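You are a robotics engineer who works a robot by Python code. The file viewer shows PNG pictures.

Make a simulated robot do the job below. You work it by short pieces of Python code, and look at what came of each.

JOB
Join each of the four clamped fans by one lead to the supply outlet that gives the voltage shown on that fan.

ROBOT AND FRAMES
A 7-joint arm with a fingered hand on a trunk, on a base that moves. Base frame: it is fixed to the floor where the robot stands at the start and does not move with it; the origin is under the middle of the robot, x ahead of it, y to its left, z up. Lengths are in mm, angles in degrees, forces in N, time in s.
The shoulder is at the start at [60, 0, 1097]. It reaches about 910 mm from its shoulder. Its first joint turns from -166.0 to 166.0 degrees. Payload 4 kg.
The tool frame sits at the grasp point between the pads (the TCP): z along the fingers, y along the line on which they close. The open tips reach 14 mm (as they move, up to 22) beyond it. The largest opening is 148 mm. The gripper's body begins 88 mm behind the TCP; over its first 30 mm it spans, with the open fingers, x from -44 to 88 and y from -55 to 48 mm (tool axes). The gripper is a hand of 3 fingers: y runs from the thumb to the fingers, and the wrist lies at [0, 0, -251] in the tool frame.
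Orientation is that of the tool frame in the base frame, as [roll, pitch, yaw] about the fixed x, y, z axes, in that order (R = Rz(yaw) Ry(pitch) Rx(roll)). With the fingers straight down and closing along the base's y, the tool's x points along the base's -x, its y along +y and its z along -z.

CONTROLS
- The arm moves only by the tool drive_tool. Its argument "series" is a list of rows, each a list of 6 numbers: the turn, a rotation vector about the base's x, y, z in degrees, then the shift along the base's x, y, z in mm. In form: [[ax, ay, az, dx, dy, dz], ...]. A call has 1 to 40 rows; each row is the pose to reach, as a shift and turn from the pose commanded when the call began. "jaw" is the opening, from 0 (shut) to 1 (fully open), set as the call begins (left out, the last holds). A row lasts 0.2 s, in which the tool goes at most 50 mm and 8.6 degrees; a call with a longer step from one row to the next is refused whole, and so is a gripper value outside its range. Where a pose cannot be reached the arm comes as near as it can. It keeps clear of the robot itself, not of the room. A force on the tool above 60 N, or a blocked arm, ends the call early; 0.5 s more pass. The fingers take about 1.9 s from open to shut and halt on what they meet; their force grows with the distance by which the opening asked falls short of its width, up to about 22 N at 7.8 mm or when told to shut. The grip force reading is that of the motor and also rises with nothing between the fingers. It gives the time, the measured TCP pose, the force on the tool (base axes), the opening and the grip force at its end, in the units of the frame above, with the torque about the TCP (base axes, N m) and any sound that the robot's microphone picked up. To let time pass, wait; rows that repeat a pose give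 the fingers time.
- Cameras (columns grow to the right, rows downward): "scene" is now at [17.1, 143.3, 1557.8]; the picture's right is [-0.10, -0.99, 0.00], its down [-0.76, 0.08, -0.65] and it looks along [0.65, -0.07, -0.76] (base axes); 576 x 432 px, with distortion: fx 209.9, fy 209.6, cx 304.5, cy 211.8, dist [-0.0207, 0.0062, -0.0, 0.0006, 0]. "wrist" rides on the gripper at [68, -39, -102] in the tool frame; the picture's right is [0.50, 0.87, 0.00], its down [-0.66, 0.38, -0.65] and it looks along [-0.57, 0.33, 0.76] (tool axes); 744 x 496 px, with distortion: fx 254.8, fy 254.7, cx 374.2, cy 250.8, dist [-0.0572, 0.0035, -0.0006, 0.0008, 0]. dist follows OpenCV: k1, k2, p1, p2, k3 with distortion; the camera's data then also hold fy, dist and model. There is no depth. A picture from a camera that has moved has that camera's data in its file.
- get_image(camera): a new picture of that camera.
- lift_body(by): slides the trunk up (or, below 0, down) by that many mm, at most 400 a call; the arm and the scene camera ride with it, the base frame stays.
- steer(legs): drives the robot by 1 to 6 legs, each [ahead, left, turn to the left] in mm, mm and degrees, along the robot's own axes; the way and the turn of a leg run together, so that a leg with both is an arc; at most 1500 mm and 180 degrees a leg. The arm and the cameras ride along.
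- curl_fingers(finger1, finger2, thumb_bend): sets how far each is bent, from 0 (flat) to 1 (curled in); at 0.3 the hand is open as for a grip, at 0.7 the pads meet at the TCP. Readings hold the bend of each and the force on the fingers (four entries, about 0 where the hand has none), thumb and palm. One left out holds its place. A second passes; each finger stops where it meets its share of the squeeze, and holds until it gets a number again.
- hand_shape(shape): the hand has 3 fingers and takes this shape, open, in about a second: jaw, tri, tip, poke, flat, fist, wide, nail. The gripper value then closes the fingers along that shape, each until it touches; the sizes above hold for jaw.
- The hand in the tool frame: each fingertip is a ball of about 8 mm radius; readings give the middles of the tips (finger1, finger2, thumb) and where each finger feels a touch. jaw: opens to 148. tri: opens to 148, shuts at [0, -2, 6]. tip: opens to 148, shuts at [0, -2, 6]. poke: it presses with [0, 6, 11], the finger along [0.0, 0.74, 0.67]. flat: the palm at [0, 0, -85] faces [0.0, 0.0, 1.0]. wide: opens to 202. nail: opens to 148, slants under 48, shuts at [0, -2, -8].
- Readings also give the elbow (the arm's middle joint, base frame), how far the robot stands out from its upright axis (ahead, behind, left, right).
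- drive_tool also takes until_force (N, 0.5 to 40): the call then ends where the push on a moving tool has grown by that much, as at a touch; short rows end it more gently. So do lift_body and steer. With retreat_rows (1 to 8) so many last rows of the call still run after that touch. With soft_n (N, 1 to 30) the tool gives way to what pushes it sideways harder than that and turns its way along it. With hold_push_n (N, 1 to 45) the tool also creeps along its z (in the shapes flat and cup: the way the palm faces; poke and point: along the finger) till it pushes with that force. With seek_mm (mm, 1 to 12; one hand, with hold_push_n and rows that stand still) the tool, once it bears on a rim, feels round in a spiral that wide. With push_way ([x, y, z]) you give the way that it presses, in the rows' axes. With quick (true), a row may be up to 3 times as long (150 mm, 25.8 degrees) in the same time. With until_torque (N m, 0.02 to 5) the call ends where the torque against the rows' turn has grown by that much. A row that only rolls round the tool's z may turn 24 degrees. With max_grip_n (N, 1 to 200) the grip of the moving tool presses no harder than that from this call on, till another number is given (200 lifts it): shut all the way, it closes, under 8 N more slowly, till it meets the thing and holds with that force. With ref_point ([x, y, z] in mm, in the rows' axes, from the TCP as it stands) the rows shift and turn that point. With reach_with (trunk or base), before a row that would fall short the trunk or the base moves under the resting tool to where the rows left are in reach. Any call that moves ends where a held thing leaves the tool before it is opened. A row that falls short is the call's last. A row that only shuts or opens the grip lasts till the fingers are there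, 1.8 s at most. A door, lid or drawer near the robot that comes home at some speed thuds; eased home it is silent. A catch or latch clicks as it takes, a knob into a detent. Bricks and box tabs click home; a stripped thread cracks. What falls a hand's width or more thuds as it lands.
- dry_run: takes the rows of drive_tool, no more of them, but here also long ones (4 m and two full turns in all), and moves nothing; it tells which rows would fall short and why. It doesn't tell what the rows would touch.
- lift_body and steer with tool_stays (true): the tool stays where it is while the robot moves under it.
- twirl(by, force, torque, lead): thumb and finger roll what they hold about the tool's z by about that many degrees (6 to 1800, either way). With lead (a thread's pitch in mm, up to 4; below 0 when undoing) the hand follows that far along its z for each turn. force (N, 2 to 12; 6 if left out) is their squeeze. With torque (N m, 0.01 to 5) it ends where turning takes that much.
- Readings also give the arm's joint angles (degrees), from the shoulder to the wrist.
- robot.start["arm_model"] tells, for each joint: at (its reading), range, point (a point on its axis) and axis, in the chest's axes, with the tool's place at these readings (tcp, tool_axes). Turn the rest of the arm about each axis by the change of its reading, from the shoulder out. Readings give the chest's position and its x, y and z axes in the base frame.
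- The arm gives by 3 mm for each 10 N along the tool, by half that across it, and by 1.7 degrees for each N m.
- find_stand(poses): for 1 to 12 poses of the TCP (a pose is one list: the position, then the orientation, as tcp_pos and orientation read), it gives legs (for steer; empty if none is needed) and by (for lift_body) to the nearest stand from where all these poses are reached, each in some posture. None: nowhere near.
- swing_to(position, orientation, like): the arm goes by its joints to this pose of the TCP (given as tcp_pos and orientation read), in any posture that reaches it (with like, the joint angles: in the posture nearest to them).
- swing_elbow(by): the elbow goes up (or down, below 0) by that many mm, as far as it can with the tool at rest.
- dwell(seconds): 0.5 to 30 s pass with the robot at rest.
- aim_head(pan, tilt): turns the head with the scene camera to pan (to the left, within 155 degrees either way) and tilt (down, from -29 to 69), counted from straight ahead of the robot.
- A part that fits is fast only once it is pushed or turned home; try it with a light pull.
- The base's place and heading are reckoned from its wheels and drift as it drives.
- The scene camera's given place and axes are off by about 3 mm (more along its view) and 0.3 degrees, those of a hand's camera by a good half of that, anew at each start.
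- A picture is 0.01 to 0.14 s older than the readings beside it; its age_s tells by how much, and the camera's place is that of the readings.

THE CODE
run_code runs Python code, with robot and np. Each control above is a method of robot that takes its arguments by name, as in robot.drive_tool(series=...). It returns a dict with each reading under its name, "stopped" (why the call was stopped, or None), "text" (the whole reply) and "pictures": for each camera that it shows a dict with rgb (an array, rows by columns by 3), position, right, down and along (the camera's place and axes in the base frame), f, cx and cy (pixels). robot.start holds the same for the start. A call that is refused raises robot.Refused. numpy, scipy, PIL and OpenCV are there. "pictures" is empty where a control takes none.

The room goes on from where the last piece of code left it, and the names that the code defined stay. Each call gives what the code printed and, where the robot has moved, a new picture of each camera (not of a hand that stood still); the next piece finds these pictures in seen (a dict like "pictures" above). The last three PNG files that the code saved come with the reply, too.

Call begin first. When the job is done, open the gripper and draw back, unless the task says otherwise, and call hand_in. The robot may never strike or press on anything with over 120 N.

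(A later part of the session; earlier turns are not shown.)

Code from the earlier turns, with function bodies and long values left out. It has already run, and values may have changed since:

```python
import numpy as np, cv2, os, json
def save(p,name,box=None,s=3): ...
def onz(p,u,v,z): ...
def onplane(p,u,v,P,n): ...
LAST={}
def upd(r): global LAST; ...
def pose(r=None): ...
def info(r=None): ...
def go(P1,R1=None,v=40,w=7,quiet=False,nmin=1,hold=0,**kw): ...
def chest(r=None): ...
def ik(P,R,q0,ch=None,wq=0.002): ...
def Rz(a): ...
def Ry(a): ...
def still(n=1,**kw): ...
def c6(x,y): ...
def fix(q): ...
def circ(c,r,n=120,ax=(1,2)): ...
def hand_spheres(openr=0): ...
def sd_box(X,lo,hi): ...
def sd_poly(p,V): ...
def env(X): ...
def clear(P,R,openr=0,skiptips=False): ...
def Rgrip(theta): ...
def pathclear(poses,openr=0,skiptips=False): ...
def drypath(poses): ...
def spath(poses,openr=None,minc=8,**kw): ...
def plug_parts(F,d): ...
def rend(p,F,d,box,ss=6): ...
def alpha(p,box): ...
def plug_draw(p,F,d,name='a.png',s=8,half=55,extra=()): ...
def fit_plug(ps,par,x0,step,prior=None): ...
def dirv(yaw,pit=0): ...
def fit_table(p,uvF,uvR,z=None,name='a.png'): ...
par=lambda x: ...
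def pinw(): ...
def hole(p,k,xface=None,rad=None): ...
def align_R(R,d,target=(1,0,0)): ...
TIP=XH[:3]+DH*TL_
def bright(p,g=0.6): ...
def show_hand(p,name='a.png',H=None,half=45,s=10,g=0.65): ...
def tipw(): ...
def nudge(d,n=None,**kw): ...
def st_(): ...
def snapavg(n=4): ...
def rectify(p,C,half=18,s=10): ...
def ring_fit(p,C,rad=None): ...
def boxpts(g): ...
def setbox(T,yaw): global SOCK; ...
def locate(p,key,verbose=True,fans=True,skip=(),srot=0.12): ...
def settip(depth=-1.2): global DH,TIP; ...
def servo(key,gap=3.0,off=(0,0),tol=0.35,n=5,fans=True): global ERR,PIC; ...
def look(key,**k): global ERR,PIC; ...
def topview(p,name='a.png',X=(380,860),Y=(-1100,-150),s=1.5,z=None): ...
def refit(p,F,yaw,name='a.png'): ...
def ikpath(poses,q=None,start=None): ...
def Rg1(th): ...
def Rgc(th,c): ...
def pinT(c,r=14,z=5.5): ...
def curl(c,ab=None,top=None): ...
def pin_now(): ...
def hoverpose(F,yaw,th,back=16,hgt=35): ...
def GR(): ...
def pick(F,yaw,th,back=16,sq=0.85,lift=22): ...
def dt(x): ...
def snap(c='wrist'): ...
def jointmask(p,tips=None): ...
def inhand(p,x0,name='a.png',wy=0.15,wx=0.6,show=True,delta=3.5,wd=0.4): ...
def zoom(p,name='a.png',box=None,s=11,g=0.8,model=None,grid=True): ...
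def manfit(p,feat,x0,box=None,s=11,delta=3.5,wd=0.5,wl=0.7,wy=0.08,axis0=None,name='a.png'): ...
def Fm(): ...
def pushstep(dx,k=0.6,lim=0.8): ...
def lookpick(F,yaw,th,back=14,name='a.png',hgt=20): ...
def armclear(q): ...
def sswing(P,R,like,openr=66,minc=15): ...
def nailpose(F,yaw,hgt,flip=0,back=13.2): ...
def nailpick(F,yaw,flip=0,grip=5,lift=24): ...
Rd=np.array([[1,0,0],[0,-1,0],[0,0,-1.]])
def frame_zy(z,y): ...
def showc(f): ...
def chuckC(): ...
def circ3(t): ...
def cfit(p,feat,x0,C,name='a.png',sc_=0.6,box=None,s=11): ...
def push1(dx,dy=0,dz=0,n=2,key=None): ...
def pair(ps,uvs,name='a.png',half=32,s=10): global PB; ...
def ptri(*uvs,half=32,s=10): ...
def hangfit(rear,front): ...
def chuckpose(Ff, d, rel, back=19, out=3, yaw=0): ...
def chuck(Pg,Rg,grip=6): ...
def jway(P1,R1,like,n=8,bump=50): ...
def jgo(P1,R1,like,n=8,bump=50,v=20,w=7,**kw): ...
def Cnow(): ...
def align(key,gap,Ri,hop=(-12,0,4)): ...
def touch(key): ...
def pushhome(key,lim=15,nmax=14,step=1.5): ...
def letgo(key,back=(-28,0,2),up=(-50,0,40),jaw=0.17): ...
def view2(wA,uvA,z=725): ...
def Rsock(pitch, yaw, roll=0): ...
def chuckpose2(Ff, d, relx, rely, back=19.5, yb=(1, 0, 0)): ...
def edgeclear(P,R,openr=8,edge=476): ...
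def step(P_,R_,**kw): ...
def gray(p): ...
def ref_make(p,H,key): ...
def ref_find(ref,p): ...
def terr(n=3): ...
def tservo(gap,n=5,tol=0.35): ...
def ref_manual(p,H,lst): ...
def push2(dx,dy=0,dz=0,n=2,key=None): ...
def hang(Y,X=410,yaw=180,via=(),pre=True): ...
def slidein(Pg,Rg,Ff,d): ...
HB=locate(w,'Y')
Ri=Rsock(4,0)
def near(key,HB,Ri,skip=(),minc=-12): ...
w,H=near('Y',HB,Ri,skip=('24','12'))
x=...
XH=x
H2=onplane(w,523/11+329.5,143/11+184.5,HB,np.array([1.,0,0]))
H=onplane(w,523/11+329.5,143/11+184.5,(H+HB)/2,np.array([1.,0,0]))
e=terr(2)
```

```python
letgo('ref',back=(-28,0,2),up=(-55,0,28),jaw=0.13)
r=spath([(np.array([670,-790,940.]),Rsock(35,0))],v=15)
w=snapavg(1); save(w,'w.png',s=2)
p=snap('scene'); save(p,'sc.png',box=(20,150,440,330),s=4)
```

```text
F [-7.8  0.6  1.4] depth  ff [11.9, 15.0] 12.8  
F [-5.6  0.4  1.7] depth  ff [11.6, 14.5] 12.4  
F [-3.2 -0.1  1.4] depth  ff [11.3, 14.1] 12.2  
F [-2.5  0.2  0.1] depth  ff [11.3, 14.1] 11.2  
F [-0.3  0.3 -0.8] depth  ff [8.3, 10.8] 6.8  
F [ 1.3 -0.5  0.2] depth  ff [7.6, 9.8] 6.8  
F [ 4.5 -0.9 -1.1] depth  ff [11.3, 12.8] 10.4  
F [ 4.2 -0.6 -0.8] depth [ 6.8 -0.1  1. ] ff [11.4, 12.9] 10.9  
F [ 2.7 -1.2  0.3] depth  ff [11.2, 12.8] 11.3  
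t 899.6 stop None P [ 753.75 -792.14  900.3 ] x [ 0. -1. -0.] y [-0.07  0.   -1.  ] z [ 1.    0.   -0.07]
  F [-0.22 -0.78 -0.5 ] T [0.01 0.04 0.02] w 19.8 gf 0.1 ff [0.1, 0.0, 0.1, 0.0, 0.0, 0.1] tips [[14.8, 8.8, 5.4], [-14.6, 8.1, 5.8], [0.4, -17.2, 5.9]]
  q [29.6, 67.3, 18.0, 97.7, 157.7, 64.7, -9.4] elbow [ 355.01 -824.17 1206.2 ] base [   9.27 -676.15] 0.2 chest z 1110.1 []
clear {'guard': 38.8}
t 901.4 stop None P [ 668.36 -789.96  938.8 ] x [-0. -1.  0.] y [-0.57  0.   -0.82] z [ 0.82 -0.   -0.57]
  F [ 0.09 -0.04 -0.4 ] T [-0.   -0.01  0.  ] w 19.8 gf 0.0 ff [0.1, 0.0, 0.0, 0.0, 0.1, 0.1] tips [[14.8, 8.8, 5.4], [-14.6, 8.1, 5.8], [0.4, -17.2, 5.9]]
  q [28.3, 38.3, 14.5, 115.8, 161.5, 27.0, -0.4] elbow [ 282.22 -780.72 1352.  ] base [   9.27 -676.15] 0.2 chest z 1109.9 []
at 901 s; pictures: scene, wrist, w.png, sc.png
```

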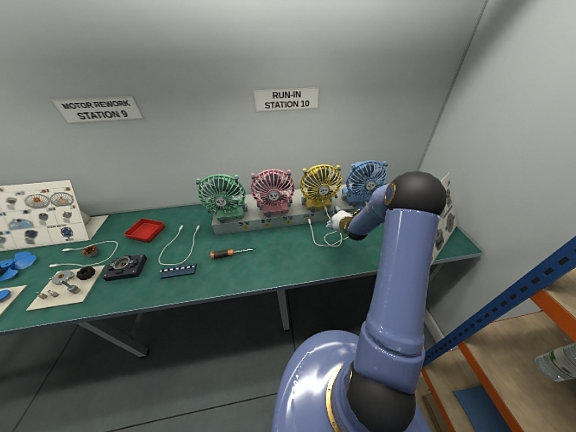

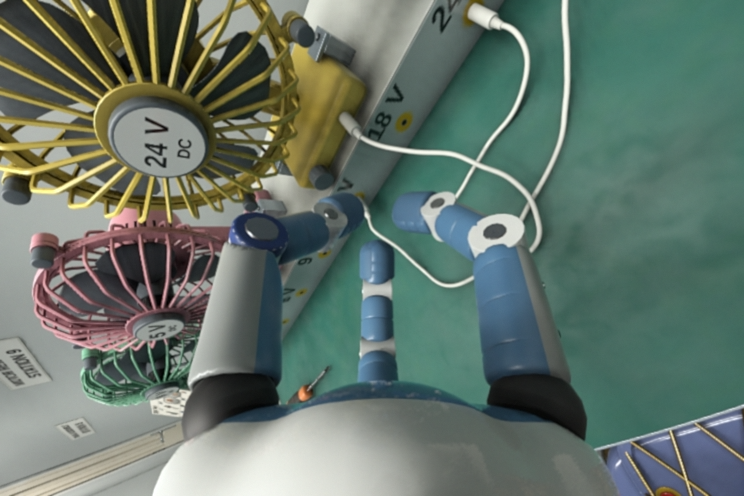

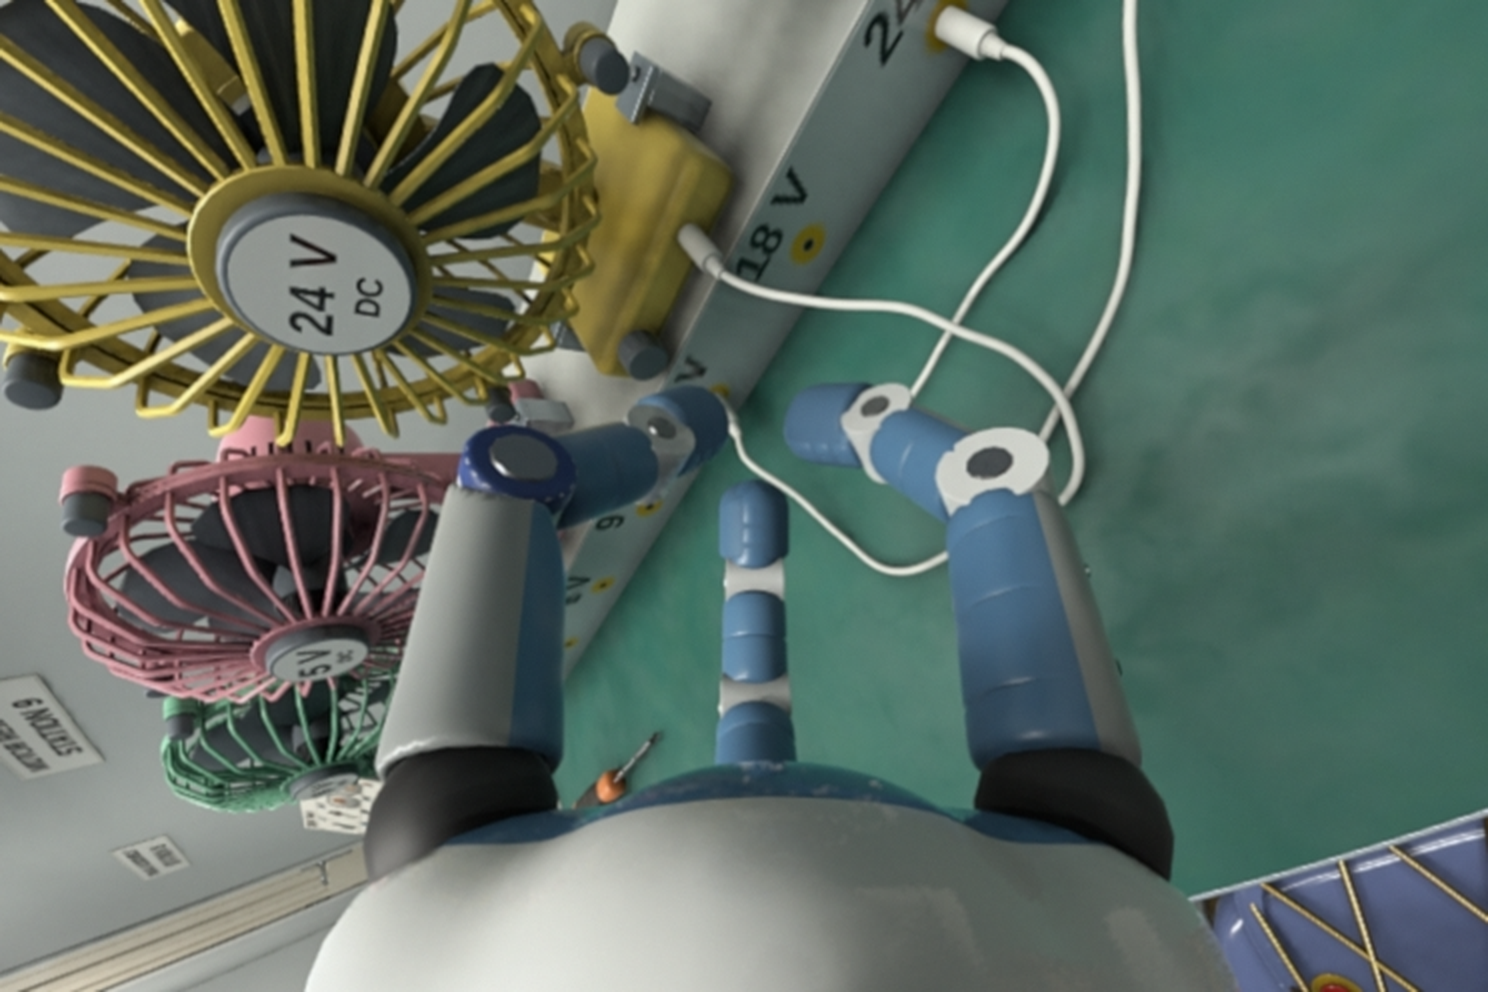

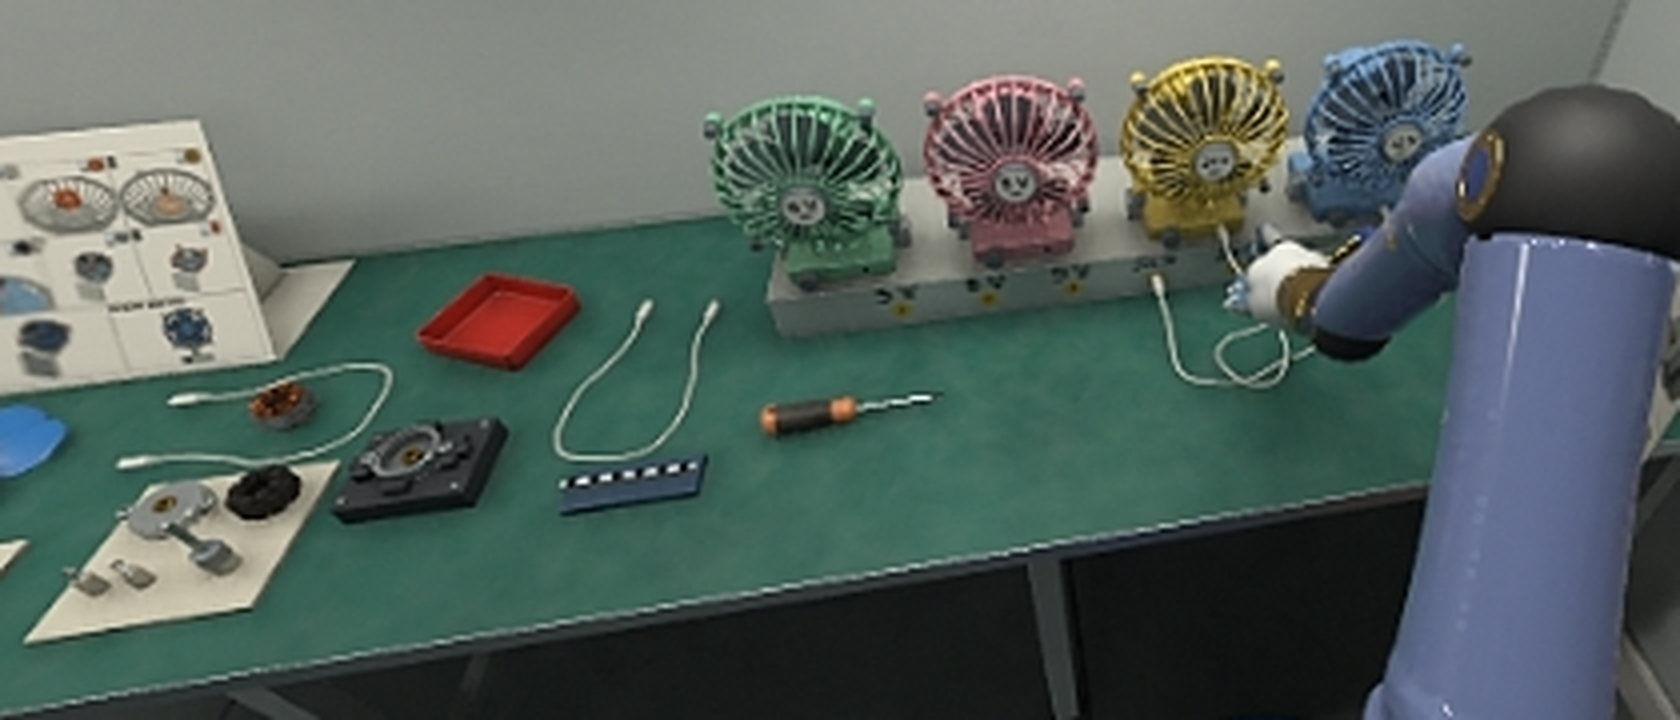

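```python
print(LAST['stands out'],LAST['trunk travel left (down, up)'],LAST['robot x, y, heading'],LAST['chest position'])
jgo([480,-640,1000],Rz(0)@Rd,[0,20,0,110,0,50,90],bump=10)
upd(robot.aim_head(pan=15,tilt=55))
p=snap('scene'); save(p,'sc.png',s=3)
print(LAST['stands out'])
```

```text
[686.0, 310.0, 324.0, 291.0] [-545.0, 45.0] [273.8, -618.3, 23.3] [270.8, -618.7, 1109.9]
clear {}
q [32.2, 29.9, 32.2, 112.7, 67.8, 30.7, 55.3] 
clear {}
q [1.2, 17.9, 7.3, 109.9, -3.1, 52.4, 97.8] 
[569.0, 310.0, 341.0, 291.0]
at 909 s; pictures: scene, wrist, sc.png
```

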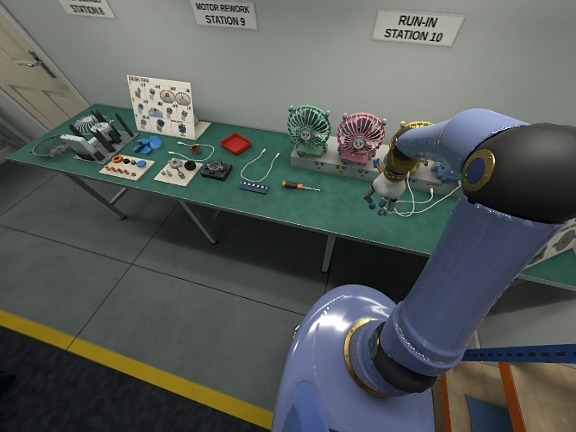

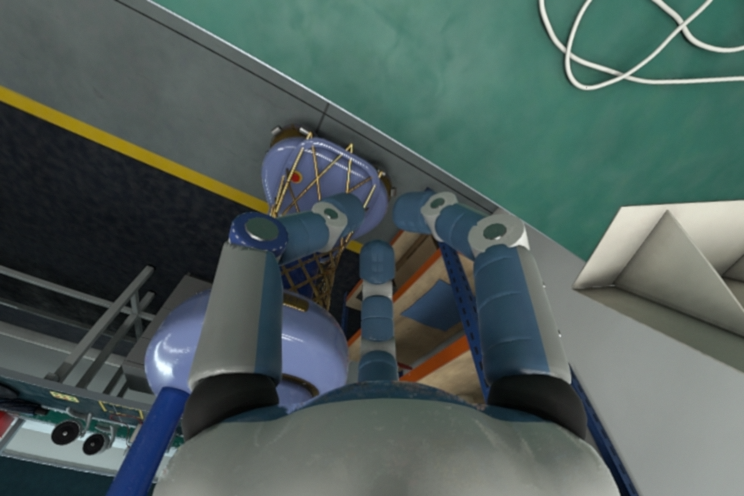

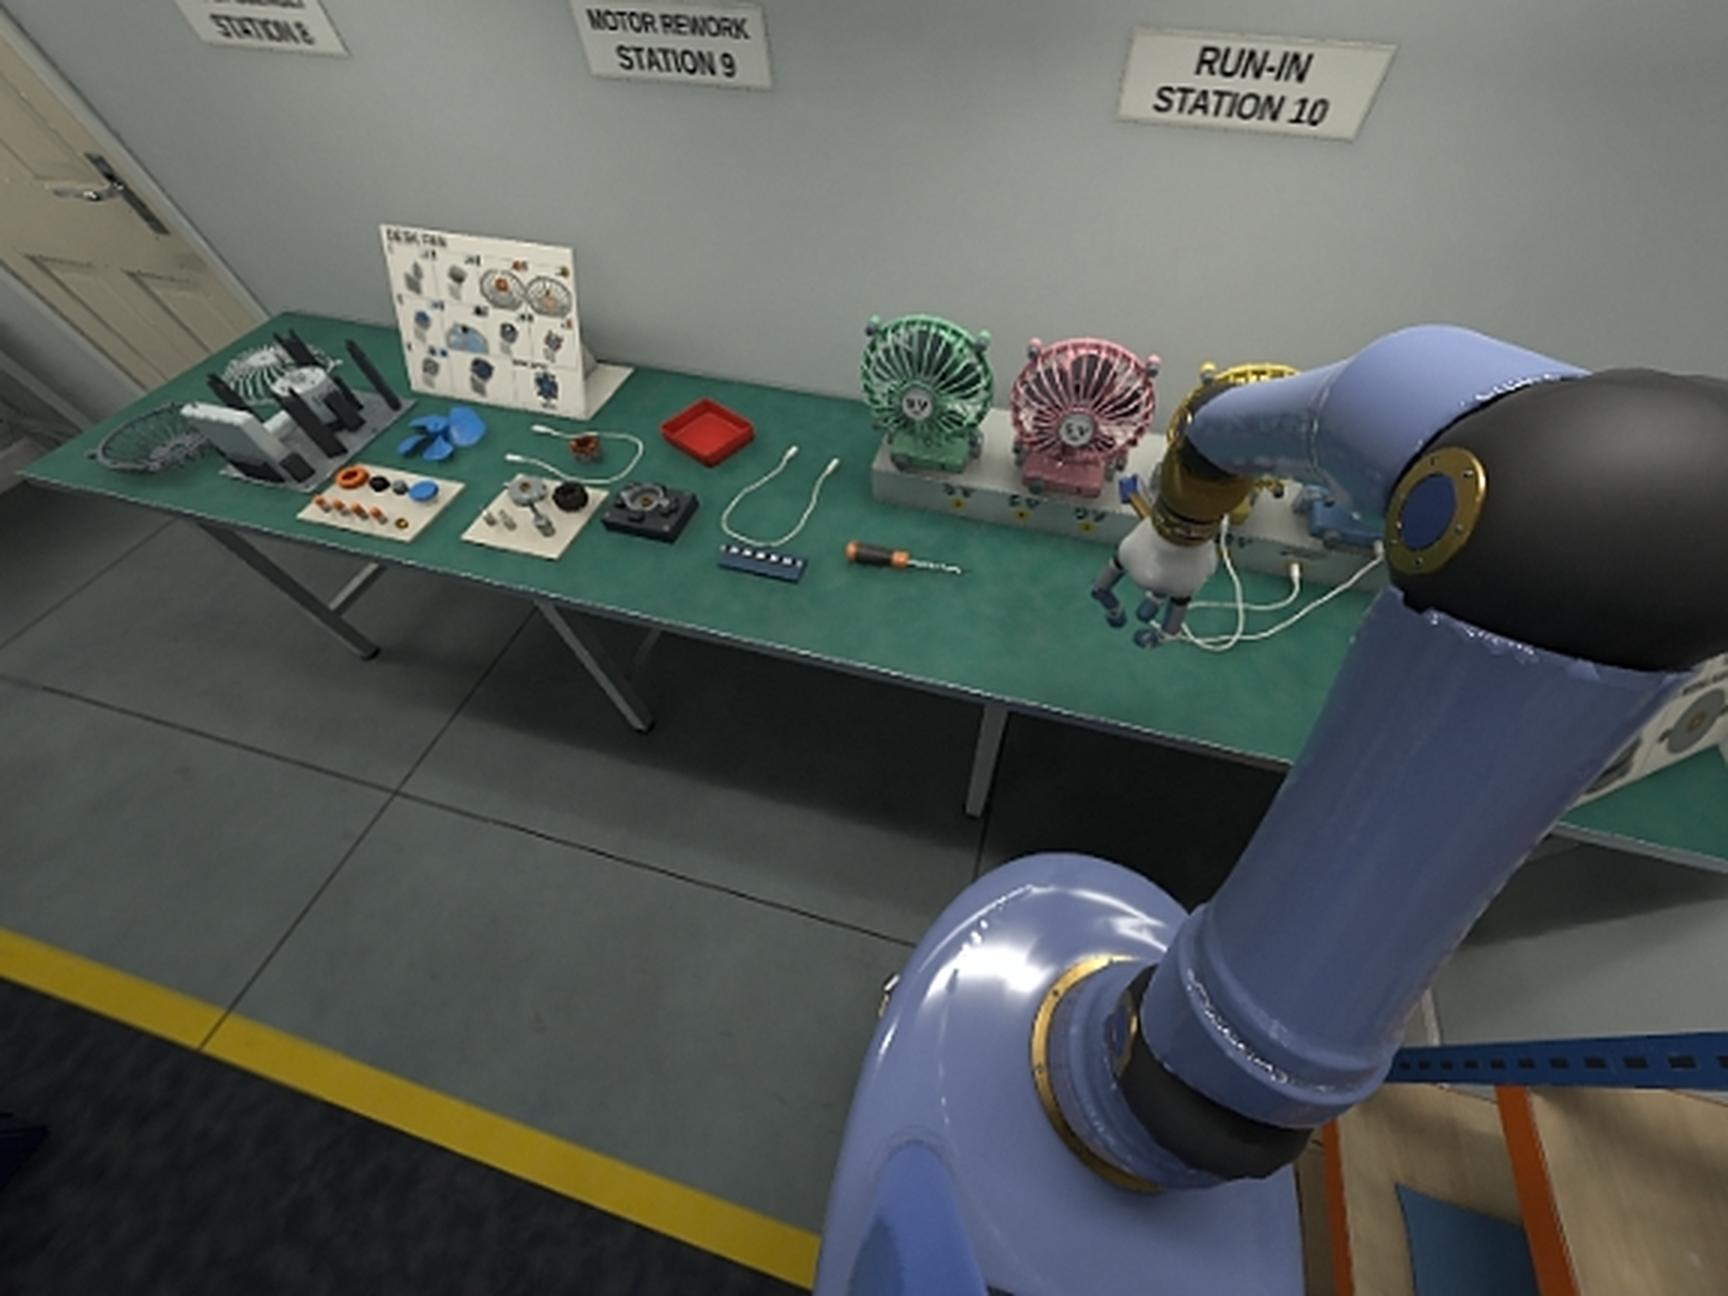

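```python
print('feet',onz(p,975/3,815/3,0),onz(p,645/3,730/3,0),onz(p,370/3,657/3,0))
for z in (850,950,1000): print('chest front',z,onz(p,1060/3,853/3,z))
w=snap('wrist'); print('base front',[onz(w,u,v,zz) for u,v in ((310,135),(350,150),(380,172),(280,132)) for zz in (250,)])
print('chest',onz(w,345,370,900),onz(w,300,297,900))
for nm,(u,v) in dict(l2a=(794,450),l2b=(836,462),l1a=(535,427),l1b=(509,457),tray=(708,430),strip=(763,562)).items(): print(nm,onz(p,u/3,v/3,786))
c0,Rc0=chest()
for bx in (100,130,160,190):
    for tl in (0,8):
        P_=np.array([895-(bx-9),-676+20,780.]); R_=Ry(-tl)@Rd
        q,e,pp=ik(P_,R_,np.array([0,75,0,30,0,75,90.])); print(bx,tl,q.round(),round(e,1))
```

```text
feet [ 576.44 -515.49    0.  ] [572.12 409.84   0.  ] [ 571.01 1331.78    0.  ]
chest front 850 [ 254.07 -610.58  850.  ]
chest front 950 [ 220.76 -595.83  950.  ]
chest front 1000 [ 204.1  -588.46 1000.  ]
base front [array([ 238.04, -544.4 ,  250.  ]), array([ 257.78, -678.3 ,  250.  ]), array([ 240.84, -804.38,  250.  ]), array([ 200.21, -456.44,  250.  ])]
chest [ 122.31 -782.03  900.  ] [ 283.27 -642.44  900.  ]
l2a [898.23 -32.   786.  ]
l2b [ 885.99 -120.8   786.  ]
l1a [833.27 492.94 786.  ]
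l1b [740.93 486.88 786.  ]
tray [911.78 154.01 786.  ]
strip [619.01 -86.83 786.  ]
100 0 [ -4.  91. -23.  13.  25.  66.  89.] 49.6
100 8 [ -4.  92. -23.  13.  24.  63.  89.] 28.2
130 0 [ -4.  91. -25.  13.  26.  71.  89.] 30.6
130 8 [ -4.  91. -21.  13.  22.  67.  89.] 9.0
160 0 [ -4.  91. -23.  13.  24.  75.  89.] 11.7
160 8 [-2. 79. -0. 38. -0. 56. 92.] 0.0
190 0 [-2. 81. -0. 34.  0. 66. 92.] 0.0
190 8 [-2. 71. -0. 55.  0. 46. 92.] 0.0
at 909 s; pictures: none, as the robot has not moved
```

```python
upd(robot.steer(legs=[[0,556,0],[120,0,0]])); info()
upd(robot.aim_head(pan=0,tilt=50))
p=snap('scene'); save(p,'sc.png',s=3)
w=snap('wrist')
```

```text
t 913.8 stop None P [600.56 -93.52 999.  ] x [ 1. -0. -0.] y [ 0.   -1.    0.01] z [-0.   -0.01 -1.  ]
  F [-0.05  0.13  0.5 ] T [ 0.01  0.04 -0.01] w 19.8 gf 0.1 ff [0.1, 0.1, 0.1, 0.1, 0.1, 0.0] tips [[14.8, 8.8, 5.4], [-14.6, 8.1, 5.8], [0.4, -17.2, 5.9]]
  q [1.1, 18.0, 7.2, 109.8, -3.2, 52.5, 97.9] elbow [ 321.41 -127.09 1420.4 ] base [ 124.01 -125.74] 0.3 chest z 1110.3 []
at 915 s; pictures: scene, wrist, sc.png
```

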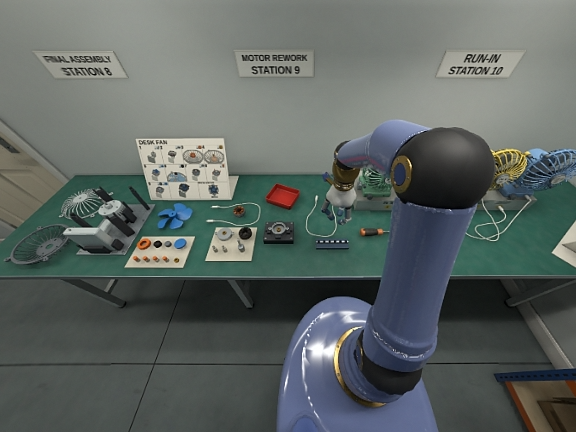

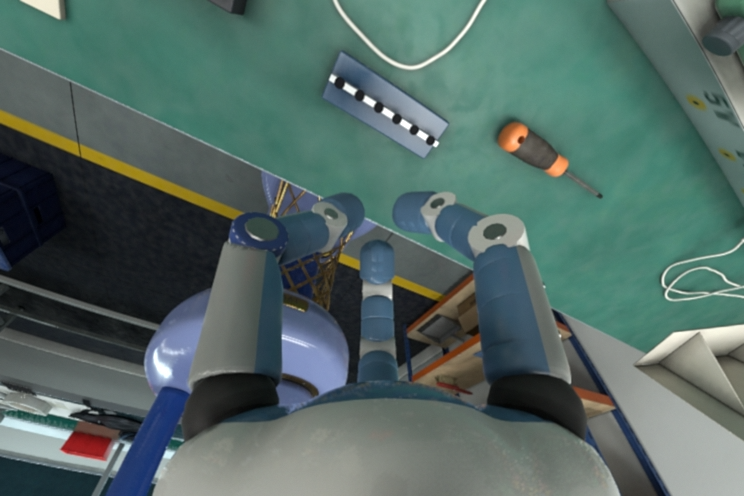

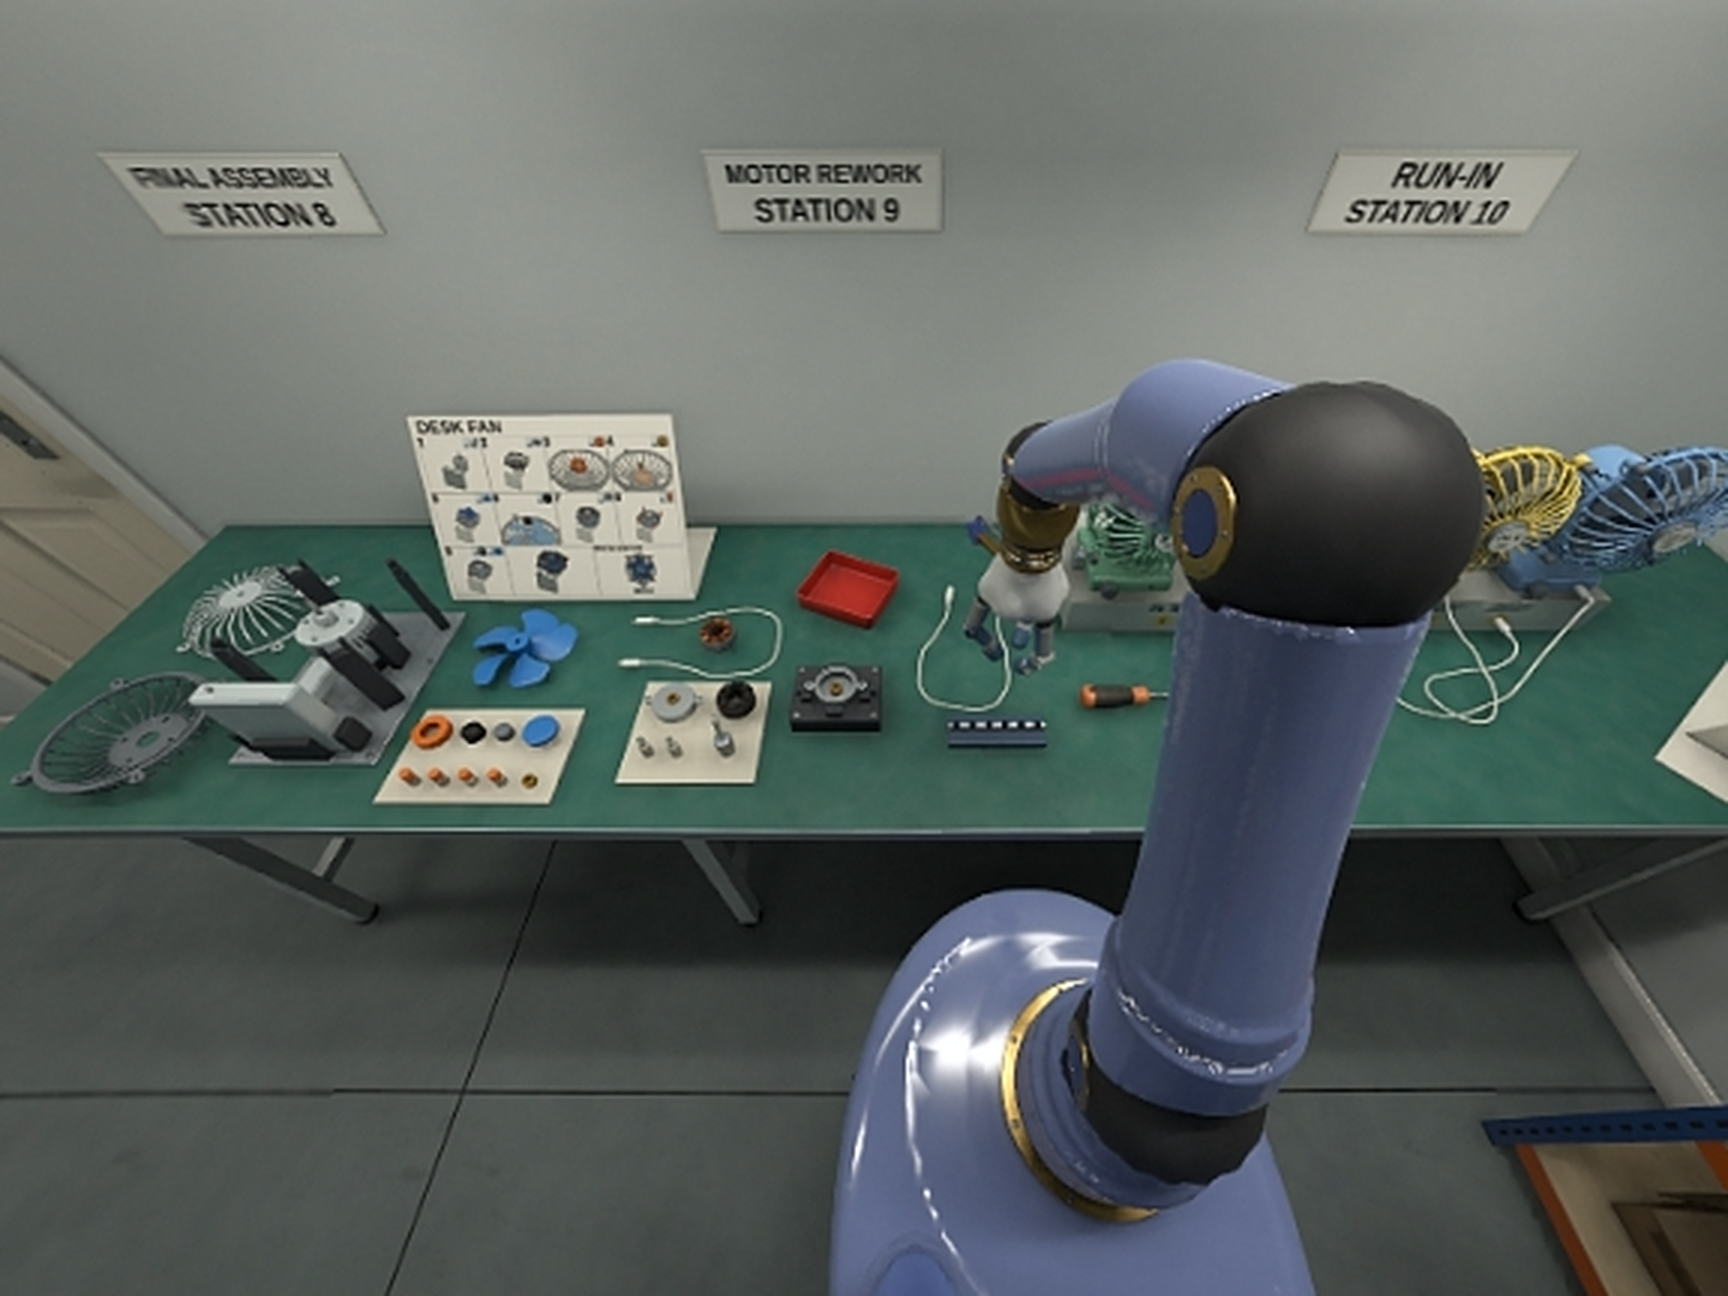

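```python
print('edge',onz(p,900/3,828/3,780),onz(p,1450/3,826/3,780),'plug',onz(p,949/3,595/3,786),'box corner',onz(p,1063/3,630/3,780))
print('screwdriver',onz(w,503,130,795),onz(w,563,170,795),onz(w,601,197,783))
upd(robot.steer(legs=[[70,0,0]])); info()
upd(robot.hand_shape(shape='nail')); still(5,jaw=0.5)
Fa=onz(p,950/3,590/3,786)
P_,R_=nailpose(Fa,-10,70); print(P_)
r=spath([(np.array([800,-30,930.]),R_),(P_,R_)],v=20,openr=40)
w=snapavg(2); save(w,'w.png',s=2)
```

```text
edge [475.45  39.64 780.  ] [ 477.44 -684.94  780.  ] plug [890.15 -37.96 786.  ] box corner [ 816.54 -224.02  780.  ]
screwdriver [ 670.03 -224.43  795.  ] [ 677.21 -331.22  795.  ] [ 683.02 -431.08  783.  ]
t 916.0 stop None P [668.23 -92.38 999.9 ] x [ 1.  0. -0.] y [ 0.   -1.    0.01] z [-0.   -0.01 -1.  ]
  F [ 0.17  0.91 -0.1 ] T [0.01 0.06 0.01] w 19.8 gf 0.0 ff [0.0, 0.0, 0.0, 0.0, 0.0, 0.0] tips [[14.8, 8.8, 5.4], [-14.6, 8.1, 5.8], [0.4, -17.2, 5.9]]
  q [1.1, 18.0, 7.2, 109.8, -3.2, 52.5, 97.9] elbow [ 392.38 -127.14 1418.2 ] base [ 194.03 -129.29] 0.1 chest z 1109.1 []
[888.26 -42.72 850.  ]
clear {'bench': 56.5}
t 922.9 stop None P [889.28 -41.09 850.1 ] x [ 0.98 -0.17 -0.01] y [-0.17 -0.98  0.  ] z [-0.01 -0.   -1.  ]
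  F [-0.03 -0.32  0.2 ] T [-0.02  0.03 -0.01] w 73.7 gf 0.0 ff [0.0, 0.0, 0.0, 0.0, 0.0, 0.0] tips [[39.1, 21.9, 5.4], [-39.2, 22.1, 5.6], [-0.6, -44.3, 6.7]]
  q [-6.7, 70.6, 3.0, 41.3, -3.0, 68.4, 109.0] elbow [ 580.95  -88.53 1189.4 ] base [ 193.81 -129.31] 0.1 chest z 1110.4 []
at 923 s; pictures: scene, wrist, w.png
```

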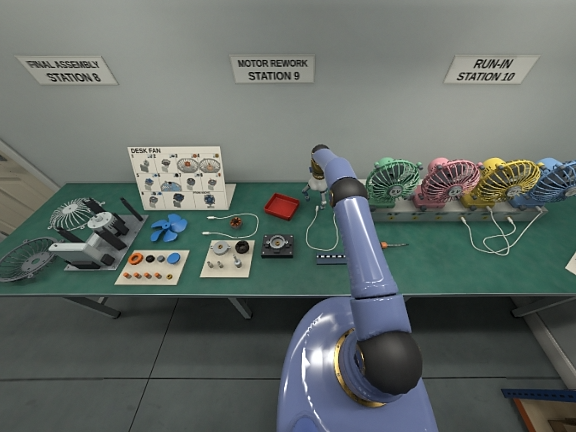

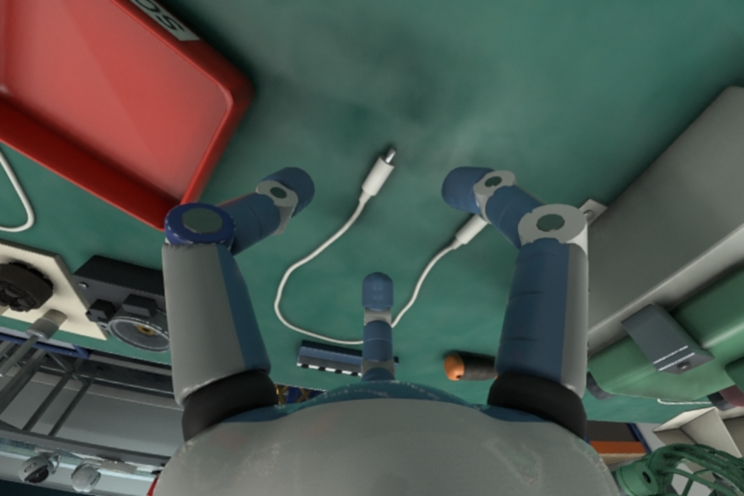

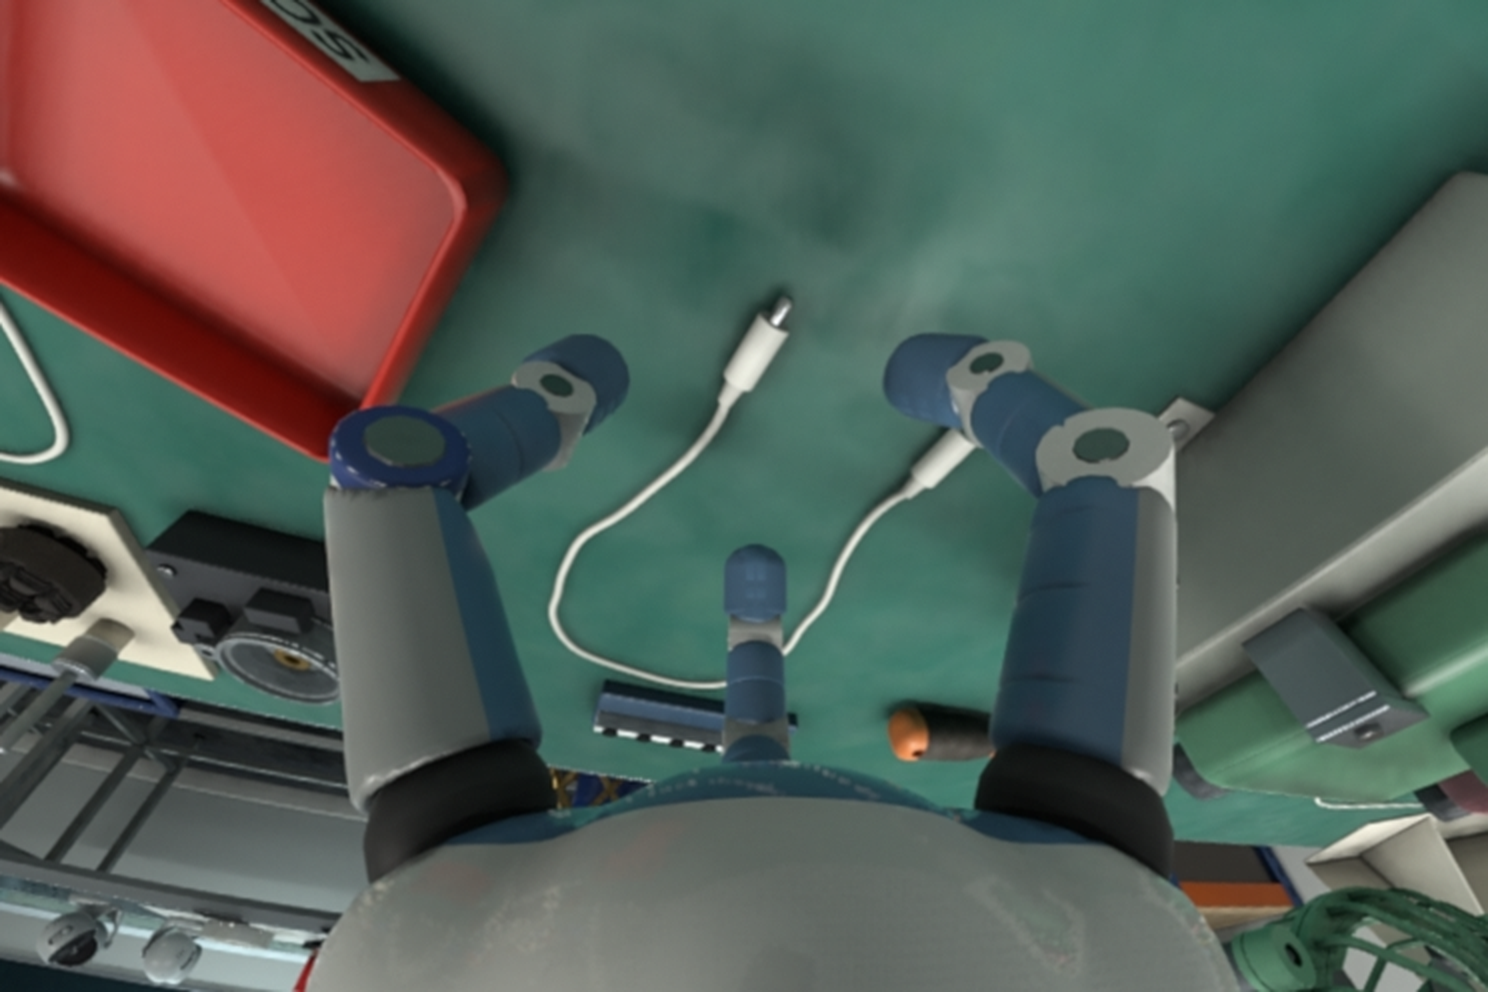

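```python
F,yaw=fit_table(w,(385,162),(368,190),name='a.png')
P_,R_=nailpose(F,yaw,25); go(P_,R_,v=12,quiet=True)
w=snapavg(2); F,yaw=refit(w,F,yaw,name='a.png')
nailpick(F,yaw)
w=snapavg(2); zoom(w,'a.png',box=(320,190,430,290),s=7)
```

```text
plug [903.73 -43.04 -10.07] rms 0.188
plug [902.5  -42.5  -10.38] 0.201
t 928.4 stop stopped in row 13: the force on the tool changed by as much as was asked; the commanded pose now lies on the row's line, as far along as the tool got P [889.65 -45.06 779.7 ] x [ 0.98 -0.18 -0.01] y [-0.18 -0.98  0.  ] z [-0.01 -0.   -1.  ]
  F [ 1.05 -1.1   2.6 ] T [ 0.01 -0.02 -0.02] w 25.5 gf 0.0 ff [1.0, 0.0, 0.0, 0.0, 0.8, 0.0] tips [[17.6, 9.9, -8.4], [-18.1, 9.9, -9.2], [0.1, -21.7, -8.2]]
  q [-6.6, 78.6, 2.3, 37.6, -2.6, 64.0, 108.9] elbow [ 587.63  -85.61 1141.2 ] base [ 193.81 -129.31] 0.1 chest z 1110.4 [('touch', [[16.3, 8.0, 0.1], None, [-0.1, -21.6, -0.1]])]
down [889.65 -45.06 779.7 ] [1.0, 0.0, 0.0, 0.0, 0.8, 0.0]
t 930.7 stop None P [890.35 -44.7  779.1 ] x [ 0.98 -0.18 -0.01] y [-0.18 -0.98  0.  ] z [-0.01 -0.   -1.  ]
  F [-0.28  0.12  2.7 ] T [ 0.05 -0.03 -0.01] w 16.7 gf 5.3 ff [1.7, 2.4, 0.1, 0.0, 5.3, 0.1] tips [[12.3, 6.9, -9.7], [-13.4, 7.5, -9.5], [-0.4, -16.6, -8.7]]
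  q [-6.5, 78.8, 2.3, 37.3, -2.5, 64.1, 108.8] elbow [ 589.42  -87.79 1136.9 ] base [ 193.81 -129.31] 0.1 chest z 1110.5 [('touch', [[10.7, 0.2, -7.2], [-10.3, 2.8, -8.2], [-0.3, -12.1, -5.7]])]
t 931.7 stop None P [888.58 -44.27 801.4 ] x [ 0.98 -0.18 -0.01] y [-0.18 -0.98  0.  ] z [-0.01 -0.   -1.  ]
  F [ 0.24 -0.21 -0.5 ] T [ 0.02 -0.03  0.01] w 16.3 gf 3.7 ff [1.5, 1.8, 0.1, 0.0, 3.2, 0.0] tips [[12.3, 6.9, -9.7], [-13.4, 7.5, -9.5], [-0.4, -16.6, -8.7]]
  q [-6.6, 75.8, 2.2, 39.4, -2.4, 65.0, 108.9] elbow [ 585.73  -87.52 1157.2 ] base [ 193.81 -129.31] 0.1 chest z 1110.4 [('touch', [[11.9, 1.1, -7.4], [-9.6, 2.0, -7.1], [0.3, -9.6, -6.7]])]
at 932 s; pictures: scene, wrist, a.png
```

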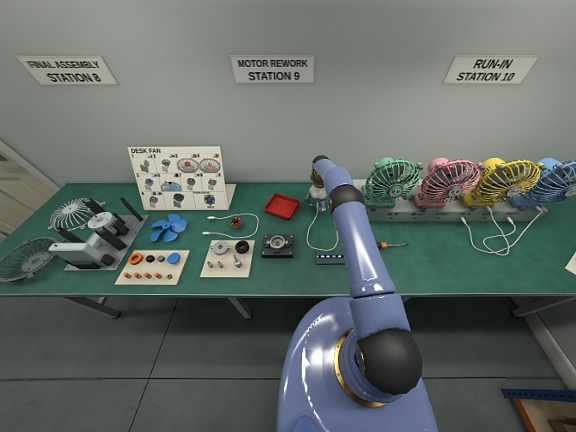

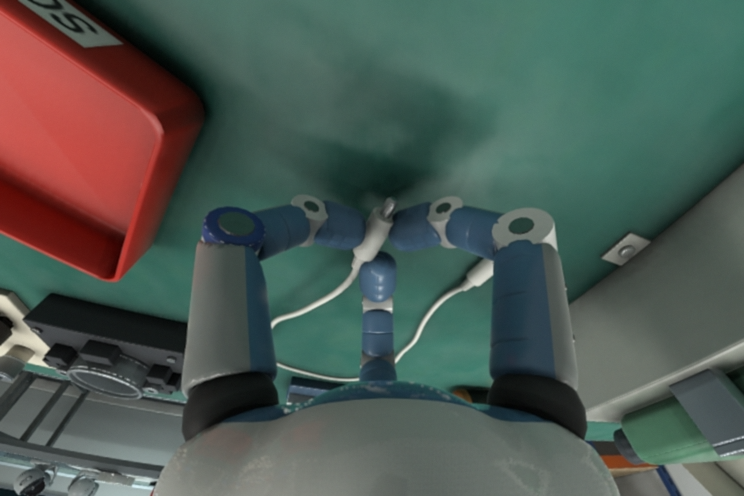

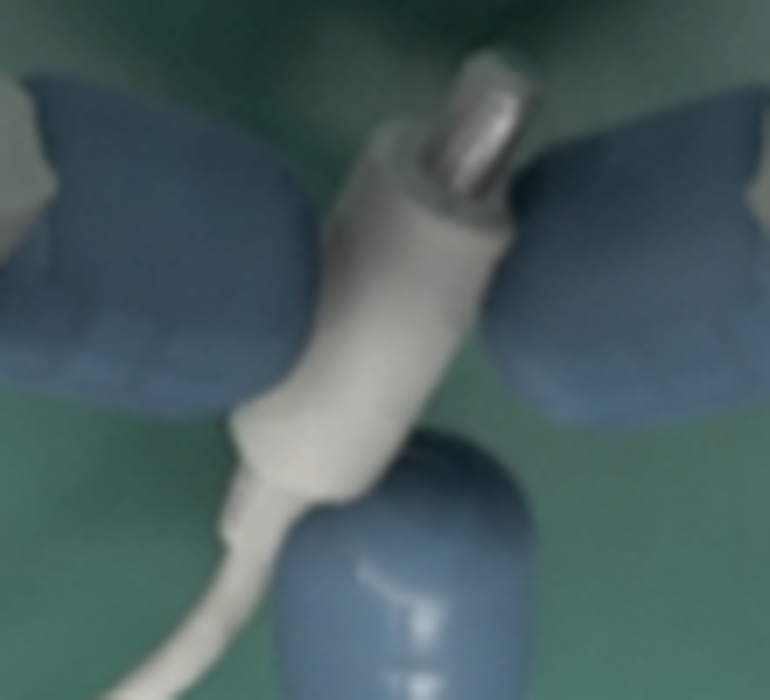

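```python
P,R0=pose()
still(2,jaw=0,max_grip_n=6)
poses=[(np.array([840,-50,930.]),Ry(-10)@R0),(np.array([790,-60,1120.]),Ry(-35)@R0),(np.array([800,-85,1300.]),Ry(-58)@R0),(np.array([815,-95,1400.]),Ry(-68)@R0)]
r=spath(poses,v=14,w=4)
upd(robot.dwell(seconds=1.5))
p=snap('scene'); save(p,'sc.png',box=(220,60,460,300),s=4)
```

```text
clear {'bench': 21.9}
t 942.7 stop None P [ 814.86  -95.02 1401.3 ] x [ 0.37 -0.18  0.91] y [-0.08 -0.98 -0.17] z [ 0.93 -0.01 -0.38]
  F [-0.01  0.98 -0.4 ] T [-0.   -0.01  0.02] w 15.8 gf 4.3 ff [1.6, 2.1, 0.0, 0.0, 3.3, 0.0] tips [[12.3, 6.9, -9.7], [-13.7, 7.1, -8.2], [-0.4, -16.6, -8.7]]
  q [-12.5, -4.3, -5.9, 92.3, -16.2, 25.3, 117.5] elbow [ 266.12 -130.03 1447.4 ] base [ 193.81 -129.31] 0.1 chest z 1110.4 [('touch', [[12.0, 0.3, -7.0], [-10.8, 2.1, -6.7], [0.5, -10.7, -6.7]])]
at 945 s; pictures: scene, wrist, sc.png
```

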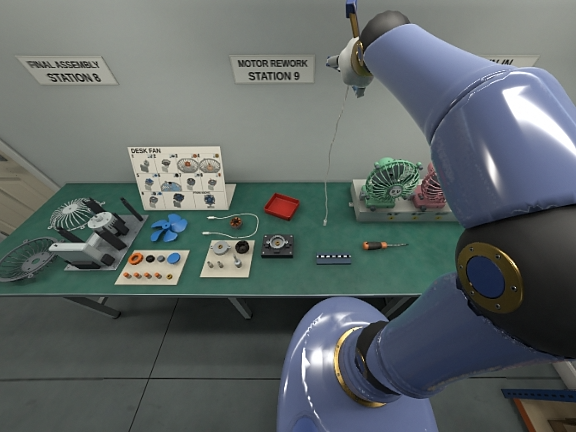

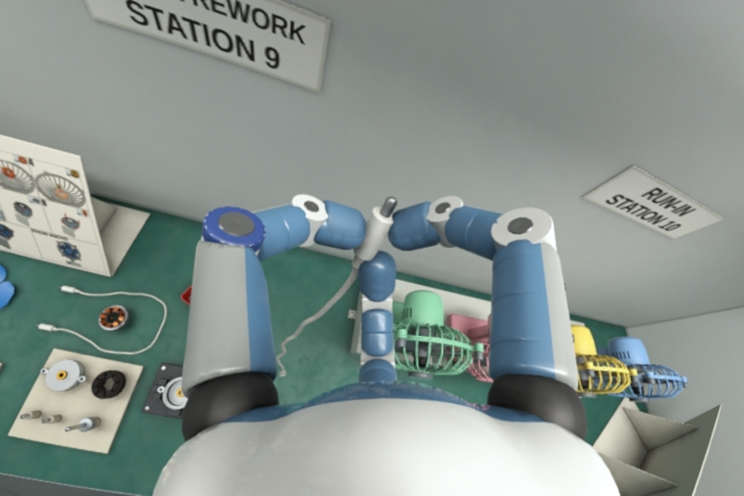

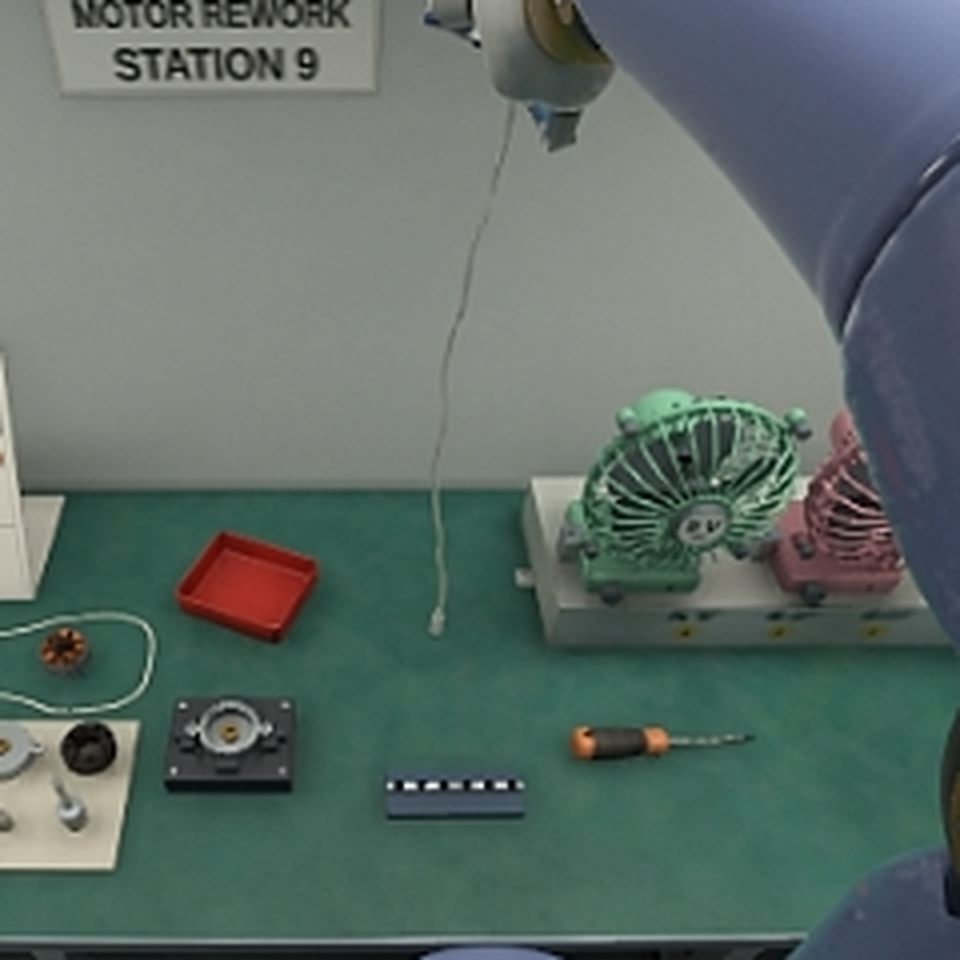

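```python
P,R=pose(); go(P+np.array([0,0,30]),R,v=10,quiet=True)
upd(robot.steer(legs=[[-185,0,0]],until_force=30)); print(LAST['stopped'])
upd(robot.steer(legs=[[0,-440,0]],until_force=30)); info()
upd(robot.aim_head(pan=-8,tilt=45))
upd(robot.dwell(seconds=2))
p=snap('scene'); save(p,'sc.png',box=(140,40,460,330),s=4)
```

```text
None
t 962.3 stop None P [ 635.19 -532.29 1429.4 ] x [ 0.37 -0.18  0.91] y [-0.07 -0.98 -0.17] z [ 0.93 -0.   -0.38]
  F [-0.28  0.88 -0.4 ] T [-0.02  0.01  0.03] w 15.8 gf 4.2 ff [1.6, 2.2, 0.0, 0.0, 3.3, 0.0] tips [[12.3, 6.9, -9.7], [-13.7, 7.1, -8.2], [-0.4, -16.6, -8.7]]
  q [-12.8, -3.6, -6.3, 86.4, -13.5, 30.1, 114.6] elbow [  86.91 -569.56 1446.1 ] base [  12.87 -566.25] 0.2 chest z 1109.8 [('touch', [[10.8, 0.0, -6.6], [-11.1, 2.3, -6.4], [1.2, -9.7, -7.0]])]
at 966 s; pictures: scene, wrist, sc.png
```

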